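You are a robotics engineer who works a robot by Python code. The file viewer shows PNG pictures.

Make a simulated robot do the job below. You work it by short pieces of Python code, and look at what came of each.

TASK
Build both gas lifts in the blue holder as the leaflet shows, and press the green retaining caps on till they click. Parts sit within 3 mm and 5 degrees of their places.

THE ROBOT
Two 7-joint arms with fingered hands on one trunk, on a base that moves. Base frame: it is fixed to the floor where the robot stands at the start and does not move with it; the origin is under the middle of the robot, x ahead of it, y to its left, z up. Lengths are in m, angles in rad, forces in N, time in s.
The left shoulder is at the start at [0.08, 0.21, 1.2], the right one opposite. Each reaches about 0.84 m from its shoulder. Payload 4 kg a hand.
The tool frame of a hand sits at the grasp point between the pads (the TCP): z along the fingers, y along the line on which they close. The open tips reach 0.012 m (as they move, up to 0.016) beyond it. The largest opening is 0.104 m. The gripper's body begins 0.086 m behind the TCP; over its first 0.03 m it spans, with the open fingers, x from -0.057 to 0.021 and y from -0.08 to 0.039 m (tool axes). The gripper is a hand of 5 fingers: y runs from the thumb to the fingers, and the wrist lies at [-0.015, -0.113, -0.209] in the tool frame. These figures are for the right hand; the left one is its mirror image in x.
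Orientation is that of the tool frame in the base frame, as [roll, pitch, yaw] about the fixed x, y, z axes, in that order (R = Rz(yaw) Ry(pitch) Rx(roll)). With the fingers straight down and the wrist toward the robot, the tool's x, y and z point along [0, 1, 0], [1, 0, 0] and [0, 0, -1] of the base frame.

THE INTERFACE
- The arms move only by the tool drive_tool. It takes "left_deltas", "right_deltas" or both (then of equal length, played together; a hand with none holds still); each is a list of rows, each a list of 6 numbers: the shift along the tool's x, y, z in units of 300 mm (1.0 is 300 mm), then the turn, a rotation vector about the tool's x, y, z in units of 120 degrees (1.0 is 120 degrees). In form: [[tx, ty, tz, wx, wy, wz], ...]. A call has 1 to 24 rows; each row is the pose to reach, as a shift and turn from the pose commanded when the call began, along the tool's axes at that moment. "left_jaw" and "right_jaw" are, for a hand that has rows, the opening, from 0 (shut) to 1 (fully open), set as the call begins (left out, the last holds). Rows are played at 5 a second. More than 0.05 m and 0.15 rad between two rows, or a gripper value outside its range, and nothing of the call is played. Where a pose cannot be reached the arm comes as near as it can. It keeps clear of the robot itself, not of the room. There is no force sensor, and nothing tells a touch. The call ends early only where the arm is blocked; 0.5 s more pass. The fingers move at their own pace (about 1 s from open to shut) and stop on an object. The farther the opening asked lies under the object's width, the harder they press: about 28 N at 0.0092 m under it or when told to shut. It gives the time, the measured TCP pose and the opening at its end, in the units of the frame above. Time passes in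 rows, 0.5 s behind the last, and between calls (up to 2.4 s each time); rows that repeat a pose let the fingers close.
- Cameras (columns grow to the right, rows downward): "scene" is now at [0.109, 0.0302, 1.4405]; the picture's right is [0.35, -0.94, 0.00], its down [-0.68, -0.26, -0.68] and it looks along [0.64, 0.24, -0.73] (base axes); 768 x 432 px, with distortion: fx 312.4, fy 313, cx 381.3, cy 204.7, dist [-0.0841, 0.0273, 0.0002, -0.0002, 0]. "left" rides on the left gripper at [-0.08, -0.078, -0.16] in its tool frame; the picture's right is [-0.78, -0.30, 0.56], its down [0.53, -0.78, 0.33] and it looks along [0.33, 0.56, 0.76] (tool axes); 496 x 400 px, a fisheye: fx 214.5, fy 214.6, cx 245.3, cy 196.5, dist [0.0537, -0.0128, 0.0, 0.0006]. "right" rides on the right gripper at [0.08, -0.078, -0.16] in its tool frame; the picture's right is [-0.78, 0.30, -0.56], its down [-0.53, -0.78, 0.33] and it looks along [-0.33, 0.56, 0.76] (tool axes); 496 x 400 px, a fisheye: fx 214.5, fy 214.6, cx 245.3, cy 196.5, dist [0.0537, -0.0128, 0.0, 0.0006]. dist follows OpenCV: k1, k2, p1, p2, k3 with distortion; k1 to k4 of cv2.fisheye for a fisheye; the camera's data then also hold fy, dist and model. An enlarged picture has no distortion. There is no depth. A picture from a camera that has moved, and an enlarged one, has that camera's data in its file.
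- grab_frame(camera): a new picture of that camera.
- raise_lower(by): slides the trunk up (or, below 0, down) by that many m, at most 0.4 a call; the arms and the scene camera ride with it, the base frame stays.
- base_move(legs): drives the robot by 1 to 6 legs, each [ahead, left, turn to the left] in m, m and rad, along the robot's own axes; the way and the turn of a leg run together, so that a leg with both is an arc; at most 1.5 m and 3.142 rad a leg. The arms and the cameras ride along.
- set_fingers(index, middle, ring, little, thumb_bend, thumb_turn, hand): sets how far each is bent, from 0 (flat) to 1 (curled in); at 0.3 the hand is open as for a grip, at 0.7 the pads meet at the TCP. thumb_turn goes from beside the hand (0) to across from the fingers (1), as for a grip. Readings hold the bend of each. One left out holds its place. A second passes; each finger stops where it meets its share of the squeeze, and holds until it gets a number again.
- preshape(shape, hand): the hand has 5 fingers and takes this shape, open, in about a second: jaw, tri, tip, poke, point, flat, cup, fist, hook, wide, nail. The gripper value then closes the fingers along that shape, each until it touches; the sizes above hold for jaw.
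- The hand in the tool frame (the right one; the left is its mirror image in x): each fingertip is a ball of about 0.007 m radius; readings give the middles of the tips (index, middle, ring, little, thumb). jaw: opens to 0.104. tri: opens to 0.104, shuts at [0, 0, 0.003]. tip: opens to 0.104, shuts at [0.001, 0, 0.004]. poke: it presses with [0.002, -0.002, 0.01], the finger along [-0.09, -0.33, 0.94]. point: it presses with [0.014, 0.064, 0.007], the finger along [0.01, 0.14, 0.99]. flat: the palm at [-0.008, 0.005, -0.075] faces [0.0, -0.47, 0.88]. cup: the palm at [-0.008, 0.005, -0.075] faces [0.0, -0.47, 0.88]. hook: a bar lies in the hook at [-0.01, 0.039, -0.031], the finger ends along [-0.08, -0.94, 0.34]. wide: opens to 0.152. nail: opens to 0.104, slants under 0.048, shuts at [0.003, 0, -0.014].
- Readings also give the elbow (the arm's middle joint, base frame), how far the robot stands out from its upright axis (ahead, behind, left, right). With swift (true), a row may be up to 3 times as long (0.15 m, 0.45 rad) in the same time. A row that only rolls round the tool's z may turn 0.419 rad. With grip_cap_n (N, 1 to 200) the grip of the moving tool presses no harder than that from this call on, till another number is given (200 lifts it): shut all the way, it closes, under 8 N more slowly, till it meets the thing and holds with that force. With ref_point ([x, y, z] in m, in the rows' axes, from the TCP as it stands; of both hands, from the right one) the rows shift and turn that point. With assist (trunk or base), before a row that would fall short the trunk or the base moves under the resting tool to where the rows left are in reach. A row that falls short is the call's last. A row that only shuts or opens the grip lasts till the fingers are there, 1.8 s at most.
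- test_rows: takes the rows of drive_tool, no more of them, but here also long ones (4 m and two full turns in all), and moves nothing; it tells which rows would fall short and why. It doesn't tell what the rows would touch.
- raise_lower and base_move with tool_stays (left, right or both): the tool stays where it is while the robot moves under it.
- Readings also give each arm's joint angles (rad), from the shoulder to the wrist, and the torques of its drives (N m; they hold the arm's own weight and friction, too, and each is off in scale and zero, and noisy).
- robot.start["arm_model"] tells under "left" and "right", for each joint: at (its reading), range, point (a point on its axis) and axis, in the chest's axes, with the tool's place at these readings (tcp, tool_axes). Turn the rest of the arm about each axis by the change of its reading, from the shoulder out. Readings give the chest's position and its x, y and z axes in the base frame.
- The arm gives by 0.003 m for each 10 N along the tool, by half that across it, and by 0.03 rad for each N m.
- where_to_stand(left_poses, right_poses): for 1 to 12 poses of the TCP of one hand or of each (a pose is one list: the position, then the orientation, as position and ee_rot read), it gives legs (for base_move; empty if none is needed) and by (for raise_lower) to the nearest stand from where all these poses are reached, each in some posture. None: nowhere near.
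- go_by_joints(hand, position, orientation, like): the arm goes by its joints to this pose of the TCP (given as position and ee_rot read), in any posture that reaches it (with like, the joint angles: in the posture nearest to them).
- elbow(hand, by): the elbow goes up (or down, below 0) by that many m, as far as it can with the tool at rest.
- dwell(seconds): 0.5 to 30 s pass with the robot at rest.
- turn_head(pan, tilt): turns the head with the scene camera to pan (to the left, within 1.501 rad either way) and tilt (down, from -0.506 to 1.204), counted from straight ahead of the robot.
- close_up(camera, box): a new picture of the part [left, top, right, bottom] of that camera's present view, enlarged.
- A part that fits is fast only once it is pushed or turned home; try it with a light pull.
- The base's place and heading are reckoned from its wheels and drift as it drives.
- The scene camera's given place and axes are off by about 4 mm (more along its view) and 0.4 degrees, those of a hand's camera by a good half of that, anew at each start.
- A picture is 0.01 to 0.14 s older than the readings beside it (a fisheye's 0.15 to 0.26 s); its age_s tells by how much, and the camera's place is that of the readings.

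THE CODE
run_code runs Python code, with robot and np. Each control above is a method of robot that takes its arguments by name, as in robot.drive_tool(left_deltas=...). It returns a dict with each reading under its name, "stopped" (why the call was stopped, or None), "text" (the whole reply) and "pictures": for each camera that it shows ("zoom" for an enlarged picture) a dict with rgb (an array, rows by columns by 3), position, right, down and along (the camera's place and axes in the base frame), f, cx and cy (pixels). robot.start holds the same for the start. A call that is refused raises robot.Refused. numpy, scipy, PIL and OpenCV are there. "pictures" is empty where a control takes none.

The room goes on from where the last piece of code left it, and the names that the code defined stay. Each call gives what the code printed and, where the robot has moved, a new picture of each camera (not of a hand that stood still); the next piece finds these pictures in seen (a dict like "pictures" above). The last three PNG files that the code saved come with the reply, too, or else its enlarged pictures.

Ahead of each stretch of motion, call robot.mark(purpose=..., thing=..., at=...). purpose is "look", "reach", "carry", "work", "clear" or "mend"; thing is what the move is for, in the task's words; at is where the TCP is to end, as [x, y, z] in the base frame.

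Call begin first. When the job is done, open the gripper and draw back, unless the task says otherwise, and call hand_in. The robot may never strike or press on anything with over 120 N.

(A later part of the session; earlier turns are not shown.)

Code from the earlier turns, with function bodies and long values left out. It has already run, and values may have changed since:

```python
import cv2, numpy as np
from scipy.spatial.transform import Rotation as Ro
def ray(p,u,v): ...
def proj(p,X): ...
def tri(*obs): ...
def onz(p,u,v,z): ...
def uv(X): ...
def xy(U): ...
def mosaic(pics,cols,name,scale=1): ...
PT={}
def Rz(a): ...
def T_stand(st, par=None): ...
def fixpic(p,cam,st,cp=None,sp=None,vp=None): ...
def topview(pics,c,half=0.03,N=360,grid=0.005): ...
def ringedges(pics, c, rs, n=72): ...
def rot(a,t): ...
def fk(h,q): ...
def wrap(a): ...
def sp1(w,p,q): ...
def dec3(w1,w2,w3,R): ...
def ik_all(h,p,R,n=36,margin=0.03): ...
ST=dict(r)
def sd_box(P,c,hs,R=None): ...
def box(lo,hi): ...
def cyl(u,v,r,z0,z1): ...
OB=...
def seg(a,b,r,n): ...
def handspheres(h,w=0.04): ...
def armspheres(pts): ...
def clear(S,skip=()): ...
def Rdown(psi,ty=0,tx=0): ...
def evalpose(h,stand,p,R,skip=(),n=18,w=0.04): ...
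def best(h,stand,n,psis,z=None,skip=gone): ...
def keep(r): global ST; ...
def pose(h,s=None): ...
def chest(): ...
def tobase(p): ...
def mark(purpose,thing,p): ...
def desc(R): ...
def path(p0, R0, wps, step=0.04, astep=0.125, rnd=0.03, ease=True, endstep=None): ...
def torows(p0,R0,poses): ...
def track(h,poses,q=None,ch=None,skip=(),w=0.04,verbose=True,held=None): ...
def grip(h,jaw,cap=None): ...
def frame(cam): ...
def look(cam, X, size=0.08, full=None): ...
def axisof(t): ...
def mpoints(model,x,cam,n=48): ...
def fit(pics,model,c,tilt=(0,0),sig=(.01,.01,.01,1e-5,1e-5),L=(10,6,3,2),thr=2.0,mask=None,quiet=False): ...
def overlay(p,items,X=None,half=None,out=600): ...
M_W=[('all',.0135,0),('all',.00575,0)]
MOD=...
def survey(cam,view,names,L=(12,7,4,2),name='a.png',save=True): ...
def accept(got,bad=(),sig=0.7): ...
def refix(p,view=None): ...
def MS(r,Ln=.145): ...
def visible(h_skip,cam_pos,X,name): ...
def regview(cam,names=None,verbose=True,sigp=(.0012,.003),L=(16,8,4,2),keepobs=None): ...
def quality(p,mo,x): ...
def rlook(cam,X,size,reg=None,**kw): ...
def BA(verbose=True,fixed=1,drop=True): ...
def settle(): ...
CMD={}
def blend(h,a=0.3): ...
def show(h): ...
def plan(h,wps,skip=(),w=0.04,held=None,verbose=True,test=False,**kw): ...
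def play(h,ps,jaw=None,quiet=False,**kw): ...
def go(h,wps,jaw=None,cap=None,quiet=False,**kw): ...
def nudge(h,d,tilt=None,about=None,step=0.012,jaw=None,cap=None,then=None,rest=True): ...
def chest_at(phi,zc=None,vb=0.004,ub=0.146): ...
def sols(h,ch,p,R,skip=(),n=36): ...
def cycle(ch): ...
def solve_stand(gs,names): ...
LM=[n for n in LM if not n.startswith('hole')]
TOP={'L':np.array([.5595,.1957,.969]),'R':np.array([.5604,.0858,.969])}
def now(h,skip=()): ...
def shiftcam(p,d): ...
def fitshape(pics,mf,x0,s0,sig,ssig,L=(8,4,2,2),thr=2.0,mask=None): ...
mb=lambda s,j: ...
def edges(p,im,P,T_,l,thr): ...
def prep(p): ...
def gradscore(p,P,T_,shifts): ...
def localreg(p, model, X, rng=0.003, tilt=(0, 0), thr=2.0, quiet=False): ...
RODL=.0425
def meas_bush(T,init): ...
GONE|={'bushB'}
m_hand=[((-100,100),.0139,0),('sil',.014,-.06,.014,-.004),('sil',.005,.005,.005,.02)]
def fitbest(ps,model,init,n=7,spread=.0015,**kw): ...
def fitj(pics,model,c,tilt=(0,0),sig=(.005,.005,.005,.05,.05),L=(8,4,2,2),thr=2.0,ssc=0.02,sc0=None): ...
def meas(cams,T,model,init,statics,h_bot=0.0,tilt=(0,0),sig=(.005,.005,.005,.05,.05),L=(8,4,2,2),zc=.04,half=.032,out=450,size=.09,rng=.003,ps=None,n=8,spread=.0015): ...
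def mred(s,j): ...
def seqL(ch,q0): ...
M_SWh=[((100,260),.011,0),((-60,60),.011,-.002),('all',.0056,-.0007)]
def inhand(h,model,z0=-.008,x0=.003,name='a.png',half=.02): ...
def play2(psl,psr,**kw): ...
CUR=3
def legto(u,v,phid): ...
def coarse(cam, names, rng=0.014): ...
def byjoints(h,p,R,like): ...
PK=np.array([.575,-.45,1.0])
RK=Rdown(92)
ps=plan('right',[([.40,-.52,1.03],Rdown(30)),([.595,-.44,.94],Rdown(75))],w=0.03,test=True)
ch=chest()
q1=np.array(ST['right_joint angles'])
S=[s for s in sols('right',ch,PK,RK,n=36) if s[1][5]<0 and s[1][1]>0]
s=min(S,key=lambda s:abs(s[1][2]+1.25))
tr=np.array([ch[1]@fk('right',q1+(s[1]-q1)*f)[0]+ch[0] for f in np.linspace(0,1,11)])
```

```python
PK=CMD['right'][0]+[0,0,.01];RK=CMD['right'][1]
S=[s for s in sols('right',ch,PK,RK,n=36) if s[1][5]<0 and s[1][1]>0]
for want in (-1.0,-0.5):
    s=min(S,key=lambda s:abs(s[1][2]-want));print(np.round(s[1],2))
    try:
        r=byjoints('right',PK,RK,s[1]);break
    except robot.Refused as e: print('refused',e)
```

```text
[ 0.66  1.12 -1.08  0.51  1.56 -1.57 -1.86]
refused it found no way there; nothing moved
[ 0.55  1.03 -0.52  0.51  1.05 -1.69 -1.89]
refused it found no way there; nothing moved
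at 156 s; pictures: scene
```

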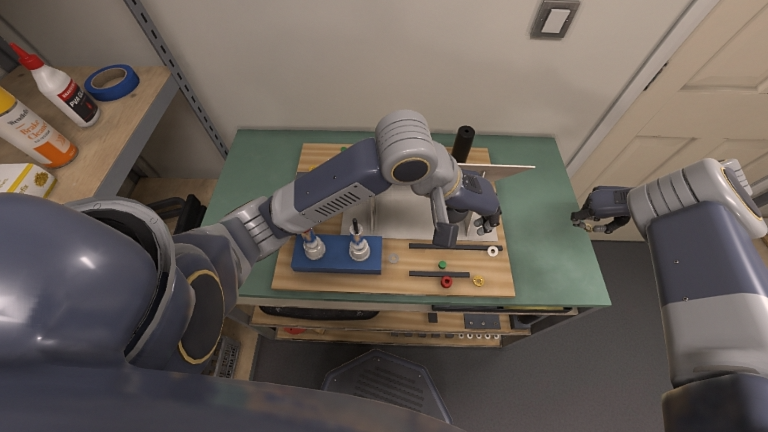

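```python
OB['rail1']=box([.517,-.19,.8],[.531,-.039,.822]);OB['rail2']=box([.593,-.285,.8],[.607,-.038,.822])
P=PT['redA'];print(P)
mark("reach","red bumper",[P[0],P[1],.83])
ps=plan('left',[([P[0],P[1],.92],Rdown(-97)),([P[0],P[1],.865],None)],w=0.047,test=True)
play('left',ps);settle();blend('left',.4)
pl=look('left',P,.08);psn=look('scene',P+[0,0,.02],.12)
x=fit([pl],MOD['redA'],P,sig=(.01,.01,1e-5,1e-5,1e-5),L=(14,8,4,2))
tp,tR=pose('left');tips=np.array(ST['left_fingertips'])@tR.T+tp
mosaic([overlay(q,[(MOD['redA'],x),(None,tips)],out=400) for q in (pl,psn)],2,'a.png')
```

```text
[ 0.5005 -0.129   0.8321]
rows 7 maxerr 0.0000 arm 0.035 liftR hand 0.034 rail1 held 9.000 None end q [ 0.56  0.42 -1.39  1.46  0.83 -1.03 -0.72] elbow [0.398 0.252 1.064]
every row is in reach
left tcp [ 0.5022 -0.1264  0.8641] err [ 1.7  2.6 -0.9] ori [-96.62  -0.11   0.15] w 0.047 elb [0.39 0.25 1.06] q [ 0.57  0.41 -1.38  1.46  0.81 -1.04 -0.74] tau [ 0.6  5.2  1.9  5.9  0.6  0.6 -0.1] zc 1.339 t 158.4
fit [ 0.5025 -0.1299  0.8321] tilt deg [-0.  0.] inl 53/82 med 0.59
a.png tile 400 400
at 159 s; pictures: scene, left, a.png
```

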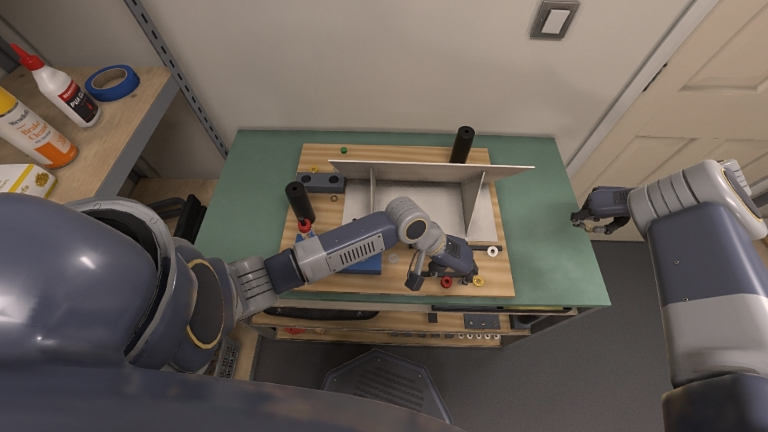

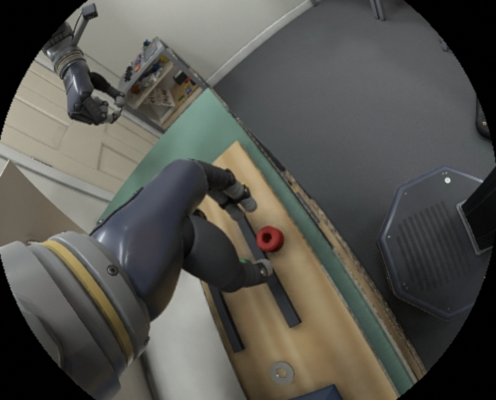

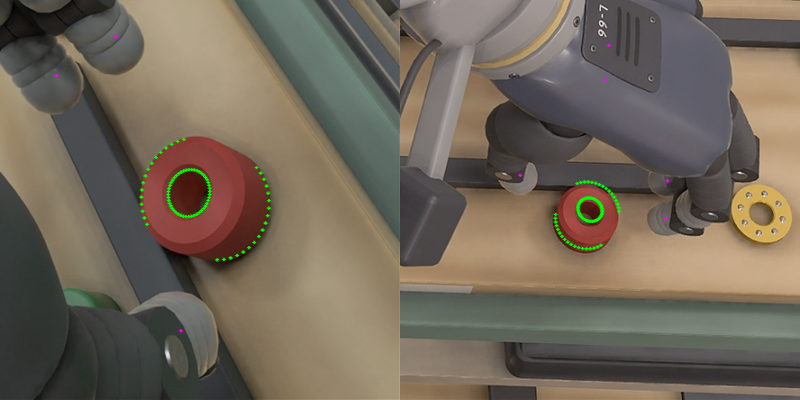

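```python
ps=plan('left',[([.5008,-.1295,.8305],None)],w=0.047,step=0.02,skip=('rail1',))
o=track('left',ps,verbose=False,skip=tuple(GONE));assert min(k[1][0] for k in o)>0.012
play('left',ps);now('left')
grip('left',0.0,cap=10)
T=TOP['R'];LM.remove('redA')
mark("carry","red bumper",[*T[:2],.985])
p=CMD['left'][0]
ps=plan('left',[([p[0],p[1],.90],None),([.51,-.08,1.03],None),([T[0]-.005,T[1]-.02,1.065],Rdown(-75)),([T[0],T[1],1.05],None),([T[0],T[1],1.030],None)],skip=('liftR','rail1'),w=0.03,held=[[0,0,.005,.016]],step=0.035)
```

```text
rows 3 maxerr 0.0000 arm 0.021 liftR hand 0.043 rail2 held 9.000 None end q [ 0.54  0.39 -1.38  1.35  0.84 -0.95 -0.81] elbow [0.388 0.246 1.061]
left tcp [ 0.5007 -0.1288  0.8299] err [-0.1  0.7 -0.6] ori [-96.67  -0.23   0.21] w 0.047 elb [0.39 0.25 1.06] q [ 0.55  0.4  -1.4   1.36  0.84 -0.94 -0.79] tau [ 0.8  6.3  2.1  5.4  0.7  0.6 -0. ] zc 1.339 t 160.0
arm clearance now 0.023 liftR
left tcp [ 0.5009 -0.1289  0.8297] err [ 0.1  0.6 -0.8] ori [-96.62  -0.11   0.21] w 0.0182 elb [0.39 0.25 1.06] q [ 0.55  0.4  -1.4   1.36  0.84 -0.94 -0.79] tau [0.5 5.1 2.1 5.8 0.6 0.6 0. ] zc 1.339 t 161.9
[[-0.0089, 0.0133, 0.0036], [0.009, 0.0138, 0.0039], [0.0246, -0.0075, -0.0604], [0.0359, -0.0077, -0.0658], [-0.0007, -0.0211, 0.0034]]
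rows 14 maxerr 0.0001 arm 0.069 screen hand 0.031 screen held 0.078 rail2 end q [ 1.35  0.44 -1.26  2.05  0.98 -1.66 -0.7 ] elbow [0.329 0.316 1.066]
at 162 s; pictures: scene, left
```

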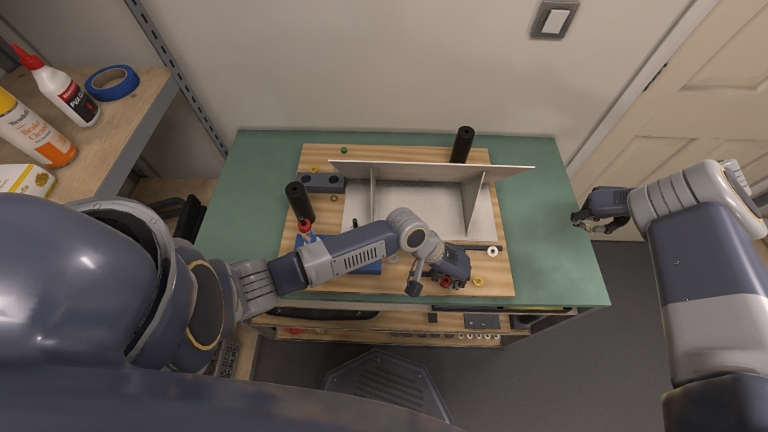

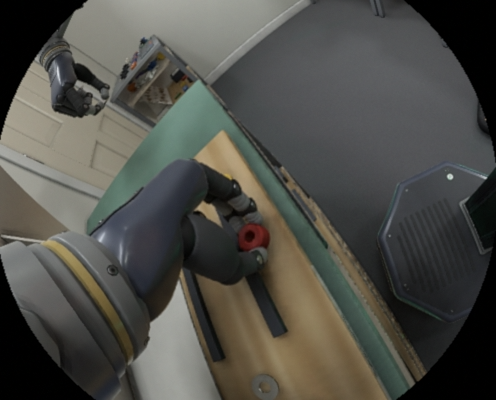

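```python
TOP={'L':np.array([.5588,.1965,.9692]),'R':np.array([.5598,.0866,.9692])};T=TOP['R']
play('left',ps);settle()
MR_handL=[('all',.0054,-.001),((120,240),.013,-.0015),((-60,80),.013,-.0165),((-60,60),.013,-.0015)]
MR_sc=[('all',.0054,-.001),((140,220),.013,-.0015),((-60,60),.013,-.0165),((-60,60),.013,-.0015)]
xr,bot,pp=meas(['left','scene'],T,[MR_handL,MR_sc],pose('left')[0]+[0,0,.003],[m_hand,m_hand],.018,zc=.035,out=450)
```

```text
left tcp [0.5616 0.0861 1.0261] err [ 1.2  0.3 -3.9] ori [-75.19   0.06  -0.03] w 0.017 elb [0.33 0.32 1.06] q [ 1.36  0.42 -1.27  2.05  0.96 -1.66 -0.72] tau [-0.1  5.   1.7  4.   0.6  0.5  0. ] zc 1.339 t 165.2
local left [ 1.7 -1.   1. ] q 0.76
local scene [-0.  -0.1 -0. ] q 0.64
fit [0.5618 0.0894 1.0285] tilt [ 0.5 -0. ] scale [-0.077  0.015] score [1.27 3.16] | bottom - rod tip (mm) [ 1.8   2.82 -1.25]
a.png tile 450 450
at 166 s; pictures: scene, left, a.png
```

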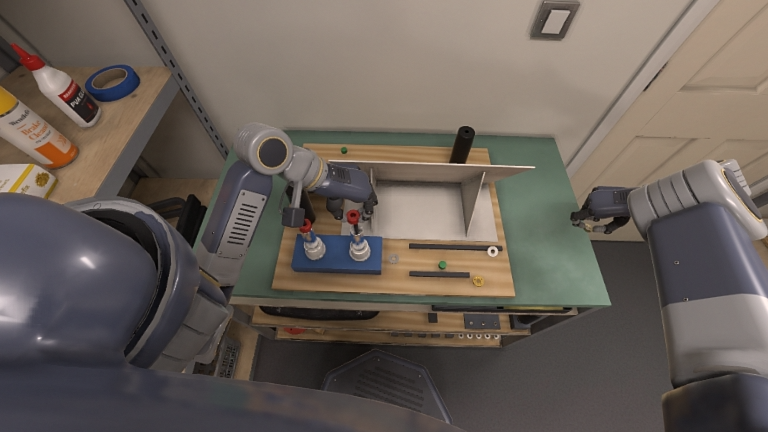

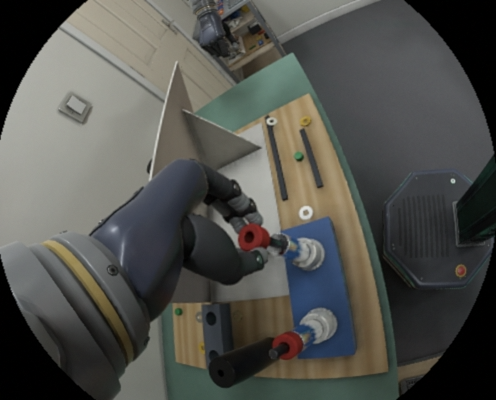

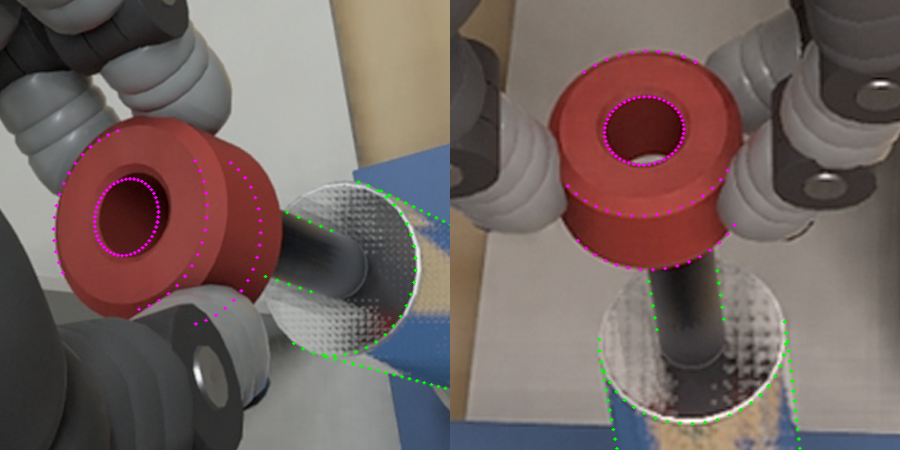

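```python
def meas(cams,T,model,init,statics,h_bot=0.0,tilt=(0,0),sig=(.005,.005,.005,.05,.05),L=(6,3,2,2),zc=.04,half=.032,out=450,size=.09,rng=.003,ps=None,prng=.005,ssc=.012):
    if ps is None: ps=[localreg(look(c,T+[0,0,zc],size),m,T,rng=rng) for c,m in zip(cams,statics)]
    ms=model if isinstance(model[0],list) else [model]*len(ps);c=np.array(init,float)
    for it in range(2):   # find the part in each view alone, then cross the lines of sight
        ob=[]
        for p,m in zip(ps,ms):
            q=localreg(p,m,c,rng=prng if it==0 else .002,tilt=tilt,quiet=True);ob.append((p,*proj(q,c)[0]))
        c,e=tri(*ob)
    x,s,P=fitj(ps,model,c,tilt=tilt,sig=sig,L=L,ssc=ssc)
    bot=x[:3]-axisof(x[3:5])*h_bot;print('ray gap',np.round(e*1000,2),'fit',x[:3],'tilt',np.round(np.degrees(x[3:5]),1),'scale',np.round(x[5:],3),'score',np.round(s,2),'| bottom - rod tip (mm)',np.round((bot-T-[0,0,RODL])*1000,2))
    mosaic([overlay(q,[(m,[*T,0,0]),(None,Pj)],T+[0,0,zc],half,out=out) for q,m,Pj in zip(ps,statics,P)],len(ps),'a.png')
    return x,bot,ps
xr,bot,pp=meas(['left','scene'],T,[MR_handL,MR_sc],pose('left')[0]+[0,0,.003],[m_hand,m_hand],.018,zc=.035,ps=pp)
```

```text
ray gap [0.49 0.49] fit [0.5608 0.0893 1.0283] tilt [ 1.4 -0.3] scale [ 0.013 -0.029] score [2.84 2.35] | bottom - rod tip (mm) [ 0.57  2.77 -1.43]
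a.png tile 450 450
at 166 s; pictures: a.png
```

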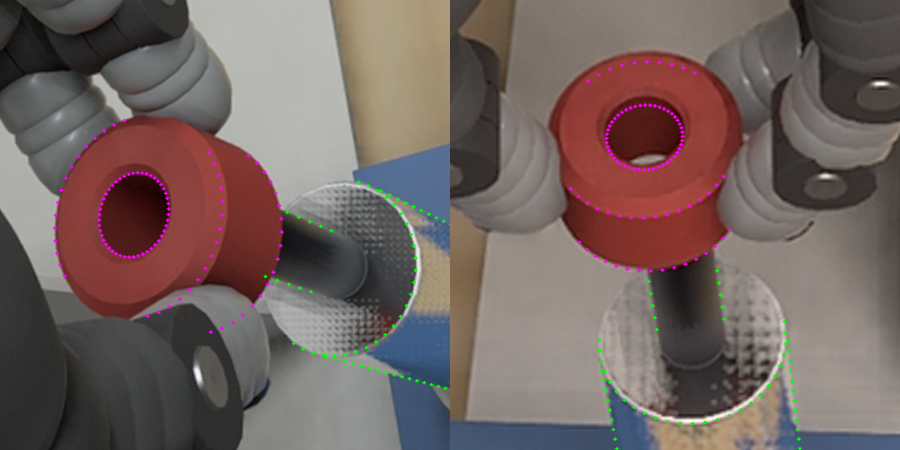

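```python
nudge('left',[-.0005,-.0023,.002],rest=False)
mark("look","gas lift rods",[.58,-.43,.96])
ps=plan('right',[([.575,-.425,.96],Rdown(98))],w=0.03,test=True);play('right',ps);settle()
mark("carry","red bumper",[*T[:2],.985])
m_far=[('near',.0139,0),('sil',.014,-.04,.014,-.004),('sil',.005,.006,.005,.038)]
MR_far=[('sil',.013,-.016,.013,-.002),((-80,80),.013,-.0165),((100,260),.0115,0)]
xr,bot,pp=meas(['left','scene','right'],T,[MR_handL,MR_sc,MR_far],xr[:3]+[-.0005,-.0023,.002],[m_hand,m_hand,m_far],.018,zc=.035,rng=.005,prng=.003)
```

```text
left tcp [0.5607 0.0852 1.0293] err [ 0.8  1.7 -2.7] ori [-75.3    0.     0.03] w 0.0163 elb [0.33 0.31 1.06] q [ 1.34  0.43 -1.26  2.05  0.96 -1.66 -0.7 ] tau [0.5 3.9 1.5 3.9 0.7 0.6 0. ] zc 1.339 t 166.8
rows 5 maxerr 0.0001 arm 0.200 screen hand 0.112 screen held 9.000 None end q [ 0.15  1.35  1.96  0.44 -1.51 -1.76 -2.61] elbow [ 0.441 -0.31   1.281]
every row is in reach
right tcp [ 0.5772 -0.4266  0.9635] err [ 2.2 -1.6  3.5] ori [98.09  0.17  0.21] w 0.0141 elb [ 0.44 -0.31  1.28] q [ 0.14  1.35  1.93  0.45 -1.48 -1.78 -2.61] tau [ 0.8 19.2 -1.6 -0.7  0.3 -0.9  0.1] zc 1.339 t 168.2
local left [ 1.1 -0.2  0.5] q 0.50
local scene [-0.1 -0.1 -0. ] q 0.61
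local right [ 0.1 -0.3 -1.1] q 0.72
ray gap [0.52 0.21 0.46] fit [0.5602 0.0875 1.0318] tilt [ 1.  -0.7] scale [ 0.001 -0.001  0.003] score [2.84 2.97 1.38] | bottom - rod tip (mm) [0.05 1.14 2.06]
a.png tile 450 450
at 169 s; pictures: scene, right, a.png
```

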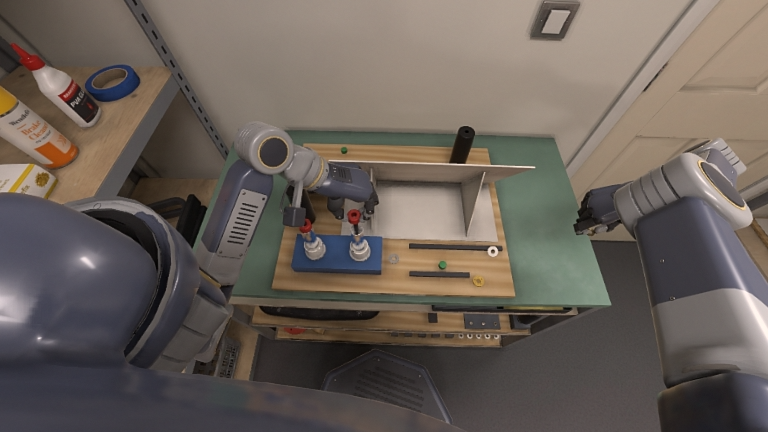

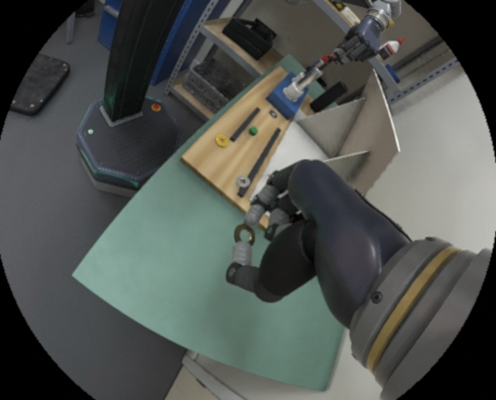

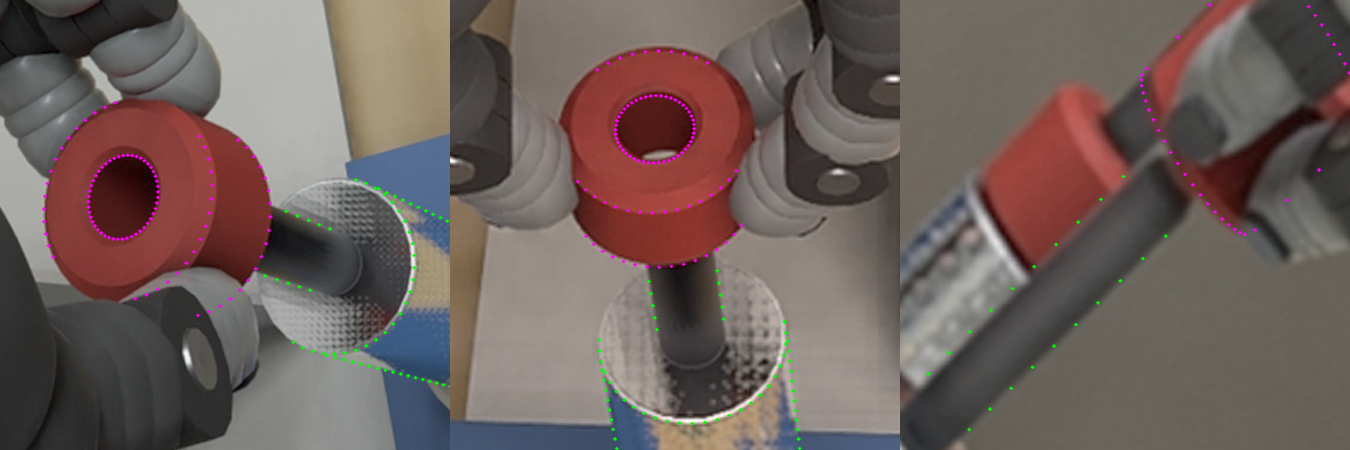

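```python
nudge('left',[0,-.0012,-.0005],then=[0,0,-.012],step=0.005)
xr,bot,pp=meas(['left','scene'],T,[MR_handL,MR_sc],xr[:3]+[0,-.001,-.0125],[m_hand[:2],m_hand[:2]],.018,zc=.03,out=350,prng=.003)
xw,_=inhand('right',M_SWh,name='b.png')
```

```text
left tcp [0.5607 0.0825 1.0174] err [ 0.8  0.2 -2.1] ori [-75.24   0.06   0.03] w 0.0163 elb [0.32 0.31 1.06] q [ 1.37  0.39 -1.3   2.04  0.93 -1.65 -0.74] tau [ 0.6  4.4  1.4  4.   0.8  0.7 -0. ] zc 1.339 t 170.4
local left [ 1.1 -0.1  0.5] q 0.53
local scene [ 1.1 -0.4  0.5] q 0.77
ray gap [0.13 0.13] fit [0.56   0.0855 1.0205] tilt [-0.7 -0.3] scale [0.008 0.026] score [2.97 3.28] | bottom - rod tip (mm) [ 0.39 -1.   -9.17]
a.png tile 350 350
in tool [ 0.7 -0.1 -5.3] axis in tool [-0.035  0.026 -0.999] score [2.56] w 0.0141
b.png tile 400 400
at 170 s; pictures: scene, left, a.png, b.png
```

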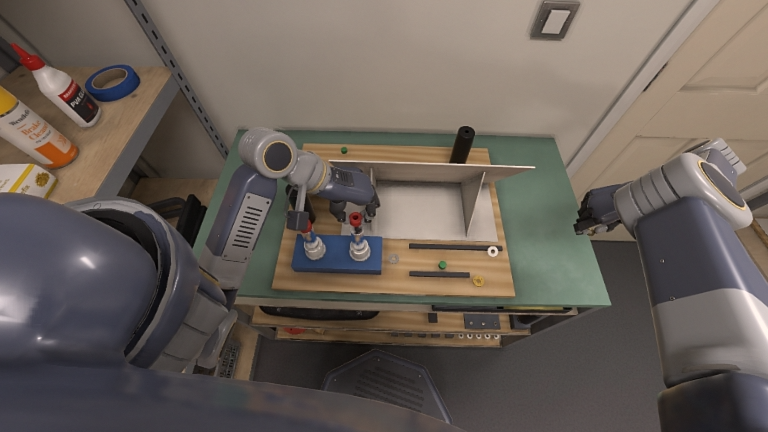

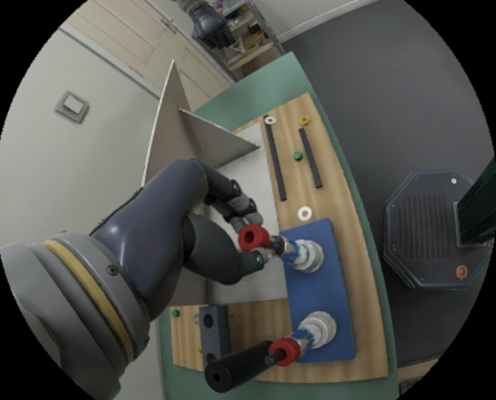

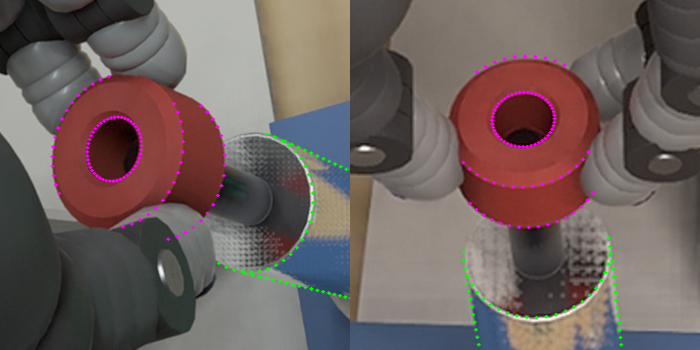

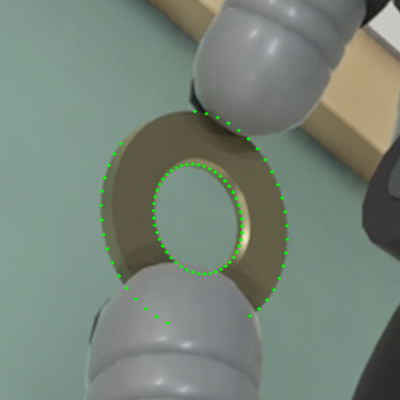

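```python
nudge('left',[0,.0003,-.032],step=0.012,rest=False)
mark("clear","red bumper",[*T[:2],1.06])
grip('left',0.42)
go('left',[([T[0],T[1],1.05],None)])
mark("reach","washer",[.56,0,.81])
keep(robot.preshape(shape='nail',hand='left'))
go('left',[([T[0]-.01,T[1]-.05,1.05],Rdown(-60))],jaw=0.36);settle();blend('left',.5);print(ST['left_fingertips'],ST['left_grip_width'])
tp,tR=pose('left');hs=look('scene',tp+[0,0,.05],.2);hr=look('right',tp+[0,0,.05],.22);hl=look('left',tp+[0,0,.03],.16)
tips=np.array(ST['left_fingertips'])@tR.T+tp
mosaic([overlay(q,[(None,tips)],tp+[0,0,.045],.075,out=700) for q in (hs,hr)],2,'a.png');mosaic([overlay(hl,[(None,tips)],out=600)],1,'b.png')
print(tR.T@(hs['position']-tp),tR.T@(hr['position']-tp))
```

```text
left tcp [0.5608 0.0825 0.9866] err [ 0.9 -0.1 -0.9] ori [-75.24   0.06   0.03] w 0.0166 elb [0.29 0.29 1.05] q [ 1.5   0.3  -1.41  1.98  0.85 -1.61 -0.86] tau [ 0.4  2.9  1.2  5.   0.8  0.6 -0. ] zc 1.340 t 171.7
left tcp [0.5609 0.0824 0.9868] err [ 1.  -0.2 -0.7] ori [-75.24   0.06   0.03] w 0.0428 elb [0.29 0.29 1.05] q [ 1.5   0.3  -1.41  1.98  0.85 -1.61 -0.86] tau [ 0.3  2.8  1.4  4.6  0.8  0.6 -0. ] zc 1.340 t 173.4
[[-0.0092, 0.0287, 0.0028], [0.0081, 0.0288, 0.0038], [0.0251, -0.0061, -0.0551], [0.0361, -0.0073, -0.0621], [0.0, -0.0295, 0.0026]]
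left tcp [0.5598 0.0883 1.0496] err [-0.   1.7 -0.4] ori [-75.24   0.06   0.03] w 0.0428 elb [0.34 0.32 1.07] q [ 1.3   0.48 -1.2   2.08  1.02 -1.7  -0.64] tau [ 1.2  4.7  1.8  3.5  0.6  0.6 -0. ] zc 1.340 t 174.3
left tcp [0.5486 0.0378 1.0492] err [-1.2  1.2 -0.8] ori [-59.89  -0.06  -0.21] w 0.0418 elb [0.34 0.3  1.06] q [ 1.19  0.38 -1.31  2.19  0.68 -1.61 -0.28] tau [ 0.2  4.6  1.6  4.   0.3  0.7 -0. ] zc 1.340 t 176.6
[[-0.0021, 0.0246, -0.0135], [0.0093, -0.0041, -0.0477], [0.0252, -0.0068, -0.0556], [0.0373, -0.0082, -0.0621], [-0.0006, -0.0267, -0.0147]] 0.0392
a.png tile 700 700
b.png tile 600 600
[-0.2681 -0.1293 -0.5163] [-0.3122  0.4564 -0.0704]
at 177 s; pictures: scene, left, a.png, b.png
```

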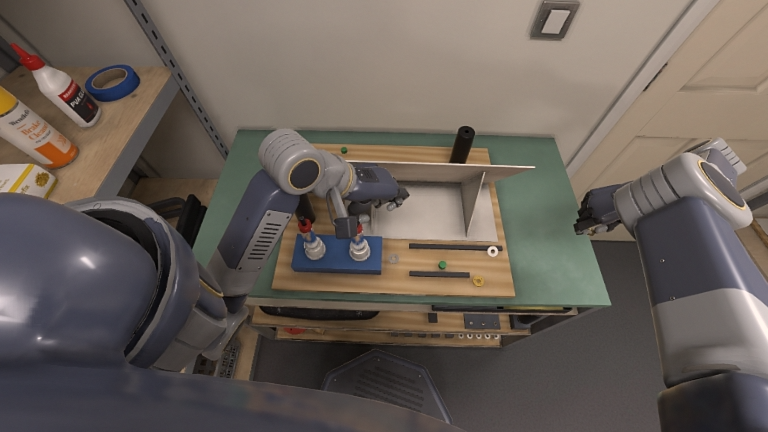

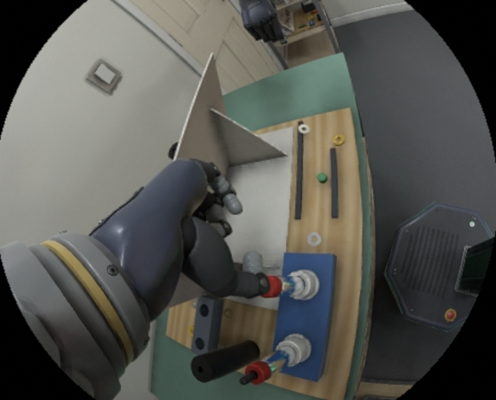

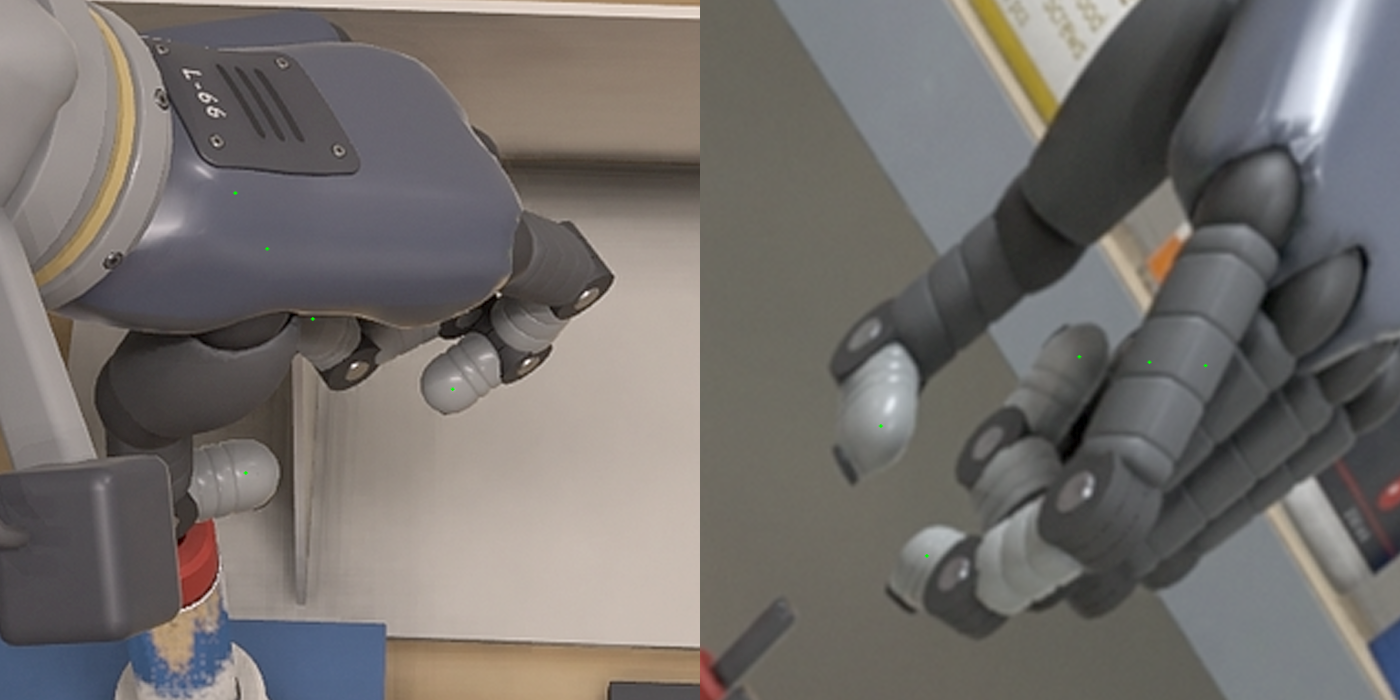

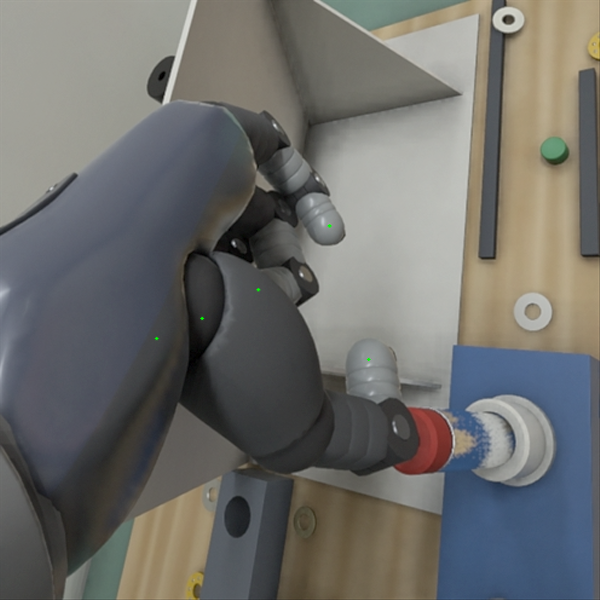

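```python
def ov2px(p,u,v,X=None,half=None,out=600):
    H,W=p['rgb'].shape[:2]
    if X is None: c=np.array([W/2,H/2]);hw=min(H,W)/2
    else: c=proj(p,X)[0];hw=half/((np.array(X)-p['position'])@p['along'])*p['f']
    return (p,*(c+(np.array([u,v])-out/2)*2*hw/out))
Xc=tp+[0,0,.045];S_=lambda u,v:ov2px(hs,u,v,Xc,.075,700);R_=lambda u,v:ov2px(hr,u-700,v,Xc,.075,700);L_=lambda u,v:ov2px(hl,u,v)
for n,o in dict(iPIP=(S_(590,294),R_(1077,488),L_(274,131)),iDIP=(S_(529,368),R_(958,572),L_(320,182)),mDIP=(S_(355,371),R_(985,442),L_(306,276)),mPIP=(S_(456,324),L_(289,206)),tIP=(R_(868,333),L_(401,426)),itip=(S_(450,385),R_(930,557),L_(326,224)),ttip=(S_(245,472),R_(878,432),L_(372,363))).items():
    X,e=tri(*o);print(n,np.round(tR.T@(X-tp)*1000,1),np.round(e*1000,1))
def onplane(o,n,d):
    a,r=ray(*o);a=tR.T@(a-tp);r=tR.T@r;return np.round((a+r*(d-a@n)/(r@n))*1000,1)
ex=np.array([1.,0,0])
for n,o,xx in (('i nail',R_(900,600),-.002),('t nail',R_(847,465),-.001),('ring PIP low',R_(1090,612),.028),('little PIP low',R_(1160,588),.044),('mid PIP low',R_(1040,605),.01),('iMCP',R_(1250,195),-.012),('t knuckle',R_(1040,240),0),('t base',R_(1140,100),0)):
    print(n,onplane(o,ex,xx))
```

```text
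iPIP [ -8.3  53.7 -40.2] [1.2 0.6 1.2]
iDIP [ -6.3  41.5 -17.2] [0.9 1.  0.6]
mDIP [  3.4   2.5 -29.3] [0.5 0.3 0.4]
mPIP [  1.   27.3 -32.9] [0.9 0.9]
tIP [ -6.1 -49.6 -19.9] [0.4 0.4]
itip [ -1.4  24.9 -14. ] [0.5 0.2 0.5]
ttip [ -0.  -27.  -13.4] [0.6 0.4 1. ]
i nail [-2.  29.5 -6.3]
t nail [ -1.  -24.9  -6.4]
ring PIP low [ 28.   40.2 -29.7]
little PIP low [ 44.   30.6 -39.7]
mid PIP low [ 10.   49.3 -25.3]
iMCP [-12.   28.8 -78.7]
t knuckle [  0.  -31.8 -51.3]
t base [  0.  -40.4 -73.6]
at 177 s; pictures: none, as the robot has not moved
```

```python
def boxpts(lo,hi,n=14):
    P=[]
    for a in range(3):
        b,c_=[k for k in range(3) if k!=a]
        for i in (lo[b],hi[b]):
            for j in (lo[c_],hi[c_]):
                for t in np.linspace(lo[a],hi[a],n if a<2 else 4):
                    p=[0,0,0];p[a]=t;p[b]=i;p[c_]=j;P.append(p)
    return np.array(P)
BX={'stand':([.7545,.148,.8145],[.8045,.2885,.8445]),'holder':([.5145,.0318,.8145],[.6045,.2518,.849]),'rail1':([.516,-.189,.8145],[.528,-.038,.8225]),'rail2':([.592,-.284,.8145],[.604,-.038,.8225])}
rg=regview('scene',['wA','brA','capA','swA','capB'])
a=rlook('scene',[.77,.22,.83],.15,reg=rg);b=rlook('scene',[.56,0,.83],.13,reg=rg);c_=rlook('scene',[.58,-.24,.82],.08,reg=rg)
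it=[(None,boxpts(*BX[k])) for k in BX]
mosaic([overlay(q,it,out=500) for q in (a,b,c_)],3,'a.png')
```

```text
scene reg [-0.1 -0.1  0.3 -0.2  0.4  0.3] wA:0.3 brA:0.2 capA:0.2 capB:0.2
a.png tile 500 500
at 177 s; pictures: a.png
```

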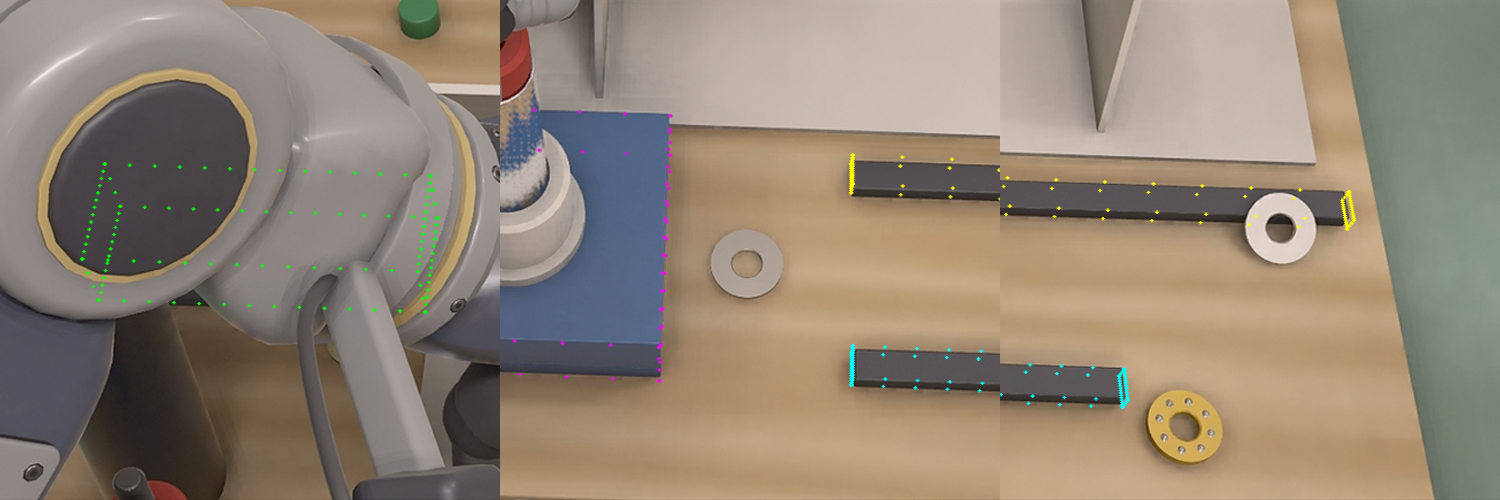

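```python
ZB=.8145
OB['stand']=box(*BX['stand']);OB['holder']=box(*BX['holder']);OB['rail1']=box([.516,-.189,.8],[.528,-.038,.820]);OB['rail2']=box([.592,-.284,.8],[.604,-.038,.820])
OB['foot']=box([.62,-.276,.8],[.81,.1445,.8175]);OB['bushL']=cyl(.5588,.1965,.025,.8,.89);OB['bushR']=cyl(.5598,.0866,.025,.8,.89)
OB['tubeA']=cyl(*PT['tubeA'][:2],.0235,.8,.959);OB['tubeB']=cyl(*PT['tubeB'][:2],.0235,.8,.959)
_hs0=handspheres
SHAPE={'left':'nail','right':'nail'}
def nailspheres(w):
    d=(w-.0385)/2
    S=seg([-.002,.0247+d,-.0135],[-.0005,.0415+d,-.017],.0075,3)+seg([-.0005,.0415+d,-.017],[-.001,.054+d*.7,-.040],.0085,4)+seg([-.001,.054+d*.7,-.040],[-.008,.029,-.079],.0105,5)
    S+=seg([.009,-.004,-.048],[.010,.0025,-.029],.0075,3)+seg([.010,.0025,-.029],[.010,.028,-.033],.0085,3)+seg([.010,.028,-.033],[.011,.028,-.08],.01,4)
    S+=seg([.026,.003,-.036],[.027,.028,-.038],.0085,3)+seg([.027,.028,-.038],[.029,.025,-.085],.01,4)+[[.025,-.007,-.055,.0075]]
    S+=seg([.039,0,-.045],[.042,.018,-.046],.0078,3)+seg([.042,.018,-.046],[.046,.02,-.09],.009,4)+[[.037,-.008,-.062,.007]]
    S+=seg([0,-.027-d,-.0137],[0,-.050-d,-.020],.009,4)+seg([0,-.050-d,-.020],[0,-.04-d*.5,-.05],.011,4)+seg([0,-.04-d*.5,-.05],[0,-.04,-.085],.016,3)
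    for x in (0.0,0.018,0.036): S+=seg([x,.017,-.098],[x,-.06,-.14],.022,5)
    S+=[[.015,-.072,-.153,.043],[.015,-.092,-.18,.045],[-.084,-.085,-.169,.026],[-.05,-.085,-.169,.018]]
    return np.array(S)
def handspheres(h,w=0.04):
    if SHAPE[h]!='nail': return _hs0(h,w)
    S=nailspheres(w)
    if h=='right': S[:,0]*=-1
    return S
def pinchpose(W,psi,ty=0,h='left',dx=0.0):
    R=Rdown(psi,ty);return np.array([W[0],W[1],ZB])-R@np.array([(-.002 if h=='left' else .002)+dx,0,-.0062]),R
def handclear(h,p,R,w,skip=()):
    H=handspheres(h,w).copy();H[:,:3]=H[:,:3]@R.T+p;return clear(H,tuple(skip)+tuple(GONE))
for n,w,sk in (('wA',.035,()),('brA',.036,()),('brB',.036,()),('wC',.036,()),('wD',.035,()),('swA',.03,('tubeA',))):
    for ty in (0,8,16,-8):
        L=sorted(((handclear('left',*pinchpose(PT[n],psi,ty),w,sk),psi) for psi in range(-150,31,5)),reverse=True)
        print(n,ty,' '.join('%d:%.1f(%s)'%(b,a[0]*1000,a[1]) for a,b in L[:4]))
```

```text
wA 0 -20:-3.7(holder) -25:-3.7(holder) -15:-4.2(holder) -10:-5.0(holder)
wA 8 -20:1.0(holder) -15:0.1(holder) -10:-0.6(holder) -25:-0.9(holder)
wA 16 -15:4.9(holder) -20:4.8(holder) -10:4.3(holder) -5:3.9(holder)
wA -8 -150:-2.6(screen) -145:-6.4(butL) -5:-10.2(holder) -10:-10.2(holder)
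brA 0 -45:14.0(rail1) -50:13.6(rail1) -40:13.4(rail1) -35:12.9(rail1)
brA 8 -45:16.2(rail1) -40:16.1(rail1) -35:15.7(rail1) -30:15.4(rail1)
brA 16 -40:18.7(rail1) -35:18.4(rail1) -30:18.2(rail1) -25:17.9(rail1)
brA -8 -50:11.9(rail1) -45:11.1(rail1) -55:10.9(rail1) -40:10.5(rail1)
brB 0 -90:22.5(stand) -95:19.8(stand) -85:19.3(stand) -80:16.2(stand)
brB 8 -90:16.8(stand) -95:15.1(stand) -85:13.7(stand) -80:10.7(stand)
brB 16 -90:11.0(stand) -95:10.0(stand) -85:8.0(stand) -100:6.0(stand)
brB -8 -90:27.2(stand) -85:24.7(stand) -95:24.4(stand) -80:20.9(stand)
wC 0 -90:28.3(screen) -85:25.2(stand) -95:24.9(screen) -80:22.0(stand)
wC 8 -95:23.4(screen) -90:22.7(stand) -100:20.1(screen) -85:17.0(tubeA)
wC 16 -95:18.0(tubeA) -100:15.5(stand) -105:11.8(stand) -110:8.3(stand)
wC -8 -90:29.5(screen) -85:28.9(stand) -95:26.2(screen) -80:24.7(stand)
wD 0 -85:-8.7(stand) -90:-8.7(stand) -95:-8.7(stand) -100:-8.7(stand)
wD 8 -85:-5.1(stand) -90:-5.1(stand) -95:-5.1(stand) -100:-5.1(stand)
wD 16 -115:-1.8(stand) -110:-2.1(tubeA) -105:-2.1(stand) -80:-2.1(stand)
wD -8 -135:-11.3(stand) -140:-12.6(stand) -80:-12.9(stand) -85:-12.9(stand)
swA 0 -85:-8.7(stand) -90:-8.7(stand) -80:-8.7(stand) -95:-9.1(screen)
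swA 8 -80:-5.2(screen) -85:-5.5(screen) -90:-7.1(screen) -75:-7.1(stand)
swA 16 -75:-3.9(screen) -80:-5.2(screen) -70:-5.5(stand) -85:-6.4(screen)
swA -8 -80:-12.9(stand) -85:-12.9(stand) -90:-12.9(stand) -95:-12.9(stand)
at 177 s; pictures: none, as the robot has not moved
```

```python
def allclear(h,p,R,w,skip=(),top=4):
    H=handspheres(h,w).copy();H[:,:3]=H[:,:3]@R.T+p
    L=sorted(((f(H[:,:3])-H[:,3]).min(),k,int((f(H[:,:3])-H[:,3]).argmin())) for k,f in OB.items() if k not in skip and k not in GONE)
    return ' '.join('%s %.1f#%d'%(k,d*1000,i) for d,k,i in L[:top])
for psi,ty in ((-20,8),(-20,11),(-25,11),(-15,11),(-25,14)):
    p,R=pinchpose(PT['wA'],psi,ty);print(psi,ty,allclear('left',p,R,.034),'|',allclear('left',p+[0,0,.08],R,.034,top=2))
p,R=pinchpose(PT['wA'],-20,11)
ps=plan('left',[([.535,-.02,1.03],Rdown(-35,5)),(p+[-.01,-.012,.12],R),(p+[0,-.004,.045],None),(p,None)],w=.035,test=True)
# leaning washer
q3=look('right',PT['wB'],.06);q2=rlook('left',PT['wB'],.06,names=['wA','brA','capA'])
q3=localreg(q3,MOD['brA'],PT['brA'],quiet=True) if False else q3
xB,s_,P_=max((fitj([c_,q2],M_W,PT['wB'],tilt=t,sig=(.003,.003,.003,.5,.5),ssc=.005) for t in ((-.3,0),(-.45,0),(-.2,0))),key=lambda r:sum(r[1]));print(xB,np.degrees(np.arctan(xB[3:5])),s_)
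mosaic([overlay(q,[(M_W,xB[:5])],PT['wB'],.025,out=350) for q in (c_,q2,q3)],3,'a.png')
```

```text
-20 8 holder 1.0#22 foot 15.4#3 rail2 17.8#3 liftR 20.0#61 | liftR 20.0#61 bushR 46.6#38
-20 11 holder 2.6#22 foot 15.6#3 rail2 17.2#4 bushR 23.0#30 | liftR 26.1#61 bushR 47.0#38
-25 11 holder 0.0#42 rail2 14.2#3 foot 16.9#3 liftR 24.5#61 | liftR 24.5#61 bushR 44.9#38
-15 11 holder 1.8#22 foot 14.6#3 rail2 20.3#4 bushR 21.6#30 | liftR 27.9#61 bushR 48.0#22
-25 14 holder 0.7#42 rail2 13.5#4 foot 17.1#3 bushR 26.6#30 | liftR 30.6#61 bushR 45.3#38
rows 11 maxerr 0.0001 arm 0.056 liftR hand 0.003 holder held 9.000 None end q [ 1.24  0.31 -2.14  1.54 -0.38 -1.1   0.96] elbow [0.33  0.294 1.057]
every row is in reach
left reg [ 0.1 -0.6  0.2  1.3 -0.1 -0.7] wA:0.2 brA:0.1 capA:0.1
[ 0.5874 -0.2551  0.8227 -0.5077  0.0059 -0.0009  0.    ] [-26.918    0.3361] [np.float64(3.464101615137755), np.float64(3.464101615137755)]
a.png tile 350 350
at 177 s; pictures: scene, a.png
```

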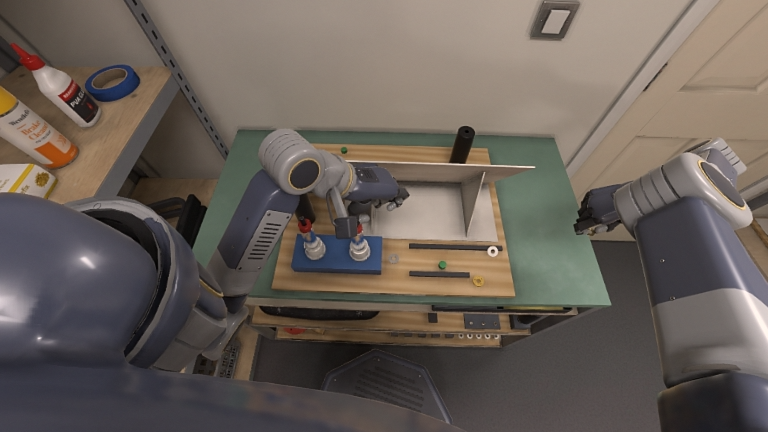

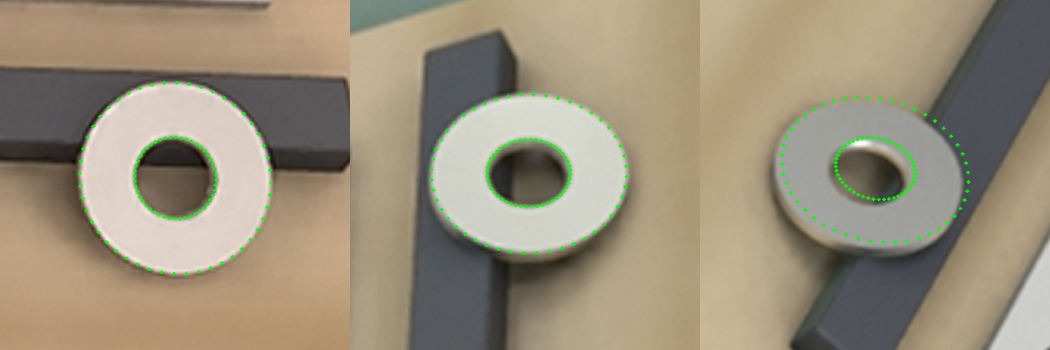

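```python
PT['wB']=xB[:3].copy()
pA,RA=pinchpose(PT['wA'],-20,11)
mark("reach","washer",pA)
ps=plan('left',[([.535,-.02,1.02],Rdown(-35,5)),(pA+[-.008,-.012,.12],RA),(pA+[0,-.003,.05],None),(pA+[0,-.002,.025],None)],w=.033,step=0.035)
play('left',ps,jaw=0.30);settle();blend('left',.4);print(ST['left_fingertips'],ST['left_grip_width'])
def pickview(W,model,cams=('left','scene'),w=.033,h='left',out=450,half=.045,L=(14,8,4,2),tilt=(0,0)):
    tp,tR=pose(h);tips=(np.array(ST[h+'_fingertips'])@tR.T+tp)[[0,4]];ims=[];res=[]
    for cam in cams:
        p=look(cam,(W+tp)/2,.10);q=localreg(p,model,W,rng=.006,tilt=tilt,quiet=True)
        X=onz(p,*proj(q,W)[0],W[2]);ql=quality(q,model,np.array([*W,*tilt]));res.append(X)
        print(cam,'sees it at',X,'q %.2f'%ql,'in tool',np.round(tR.T@(X-tp)*1000,1))
        ims.append(overlay(p,[(model,[*X,*tilt]),(None,tips)],(W+tp)/2+[0,0,.005],half,out=out))
    mosaic(ims,len(ims),'a.png');return res
res=pickview(PT['wA'],M_W);print(allclear('left',*pose('left'),.033))
```

```text
rows 11 maxerr 0.0001 arm 0.061 liftR hand 0.007 holder held 9.000 None end q [ 1.25  0.31 -2.12  1.62 -0.36 -1.16  0.9 ] elbow [0.328 0.293 1.057]
left tcp [0.5585 0.0017 0.834 ] err [-3.1 -0.5  0.2] ori [-20.2   11.06  -0.09] w 0.0312 elb [0.33 0.3  1.06] q [ 1.26  0.32 -2.16  1.63 -0.37 -1.17  0.93] tau [ 0.8  2.1  1.5  5.7 -0.6  0.3 -0. ] zc 1.339 t 179.8
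[[-0.0018, 0.0231, -0.014], [0.0093, -0.0041, -0.0477], [0.0248, -0.0074, -0.055], [0.0352, -0.0081, -0.0619], [-0.0014, -0.0229, -0.0143]] 0.0312
left sees it at [0.5599 0.0005 0.8165] q 0.92 in tool [-4.1  1.7 17.4]
scene sees it at [0.5549 0.0025 0.8165] q 0.10 in tool [-4.  -3.7 17.4]
a.png tile 450 450
holder 7.1#42 bushR 24.9#30 liftR 29.2#61 rail2 30.0#3
at 180 s; pictures: scene, left, a.png
```

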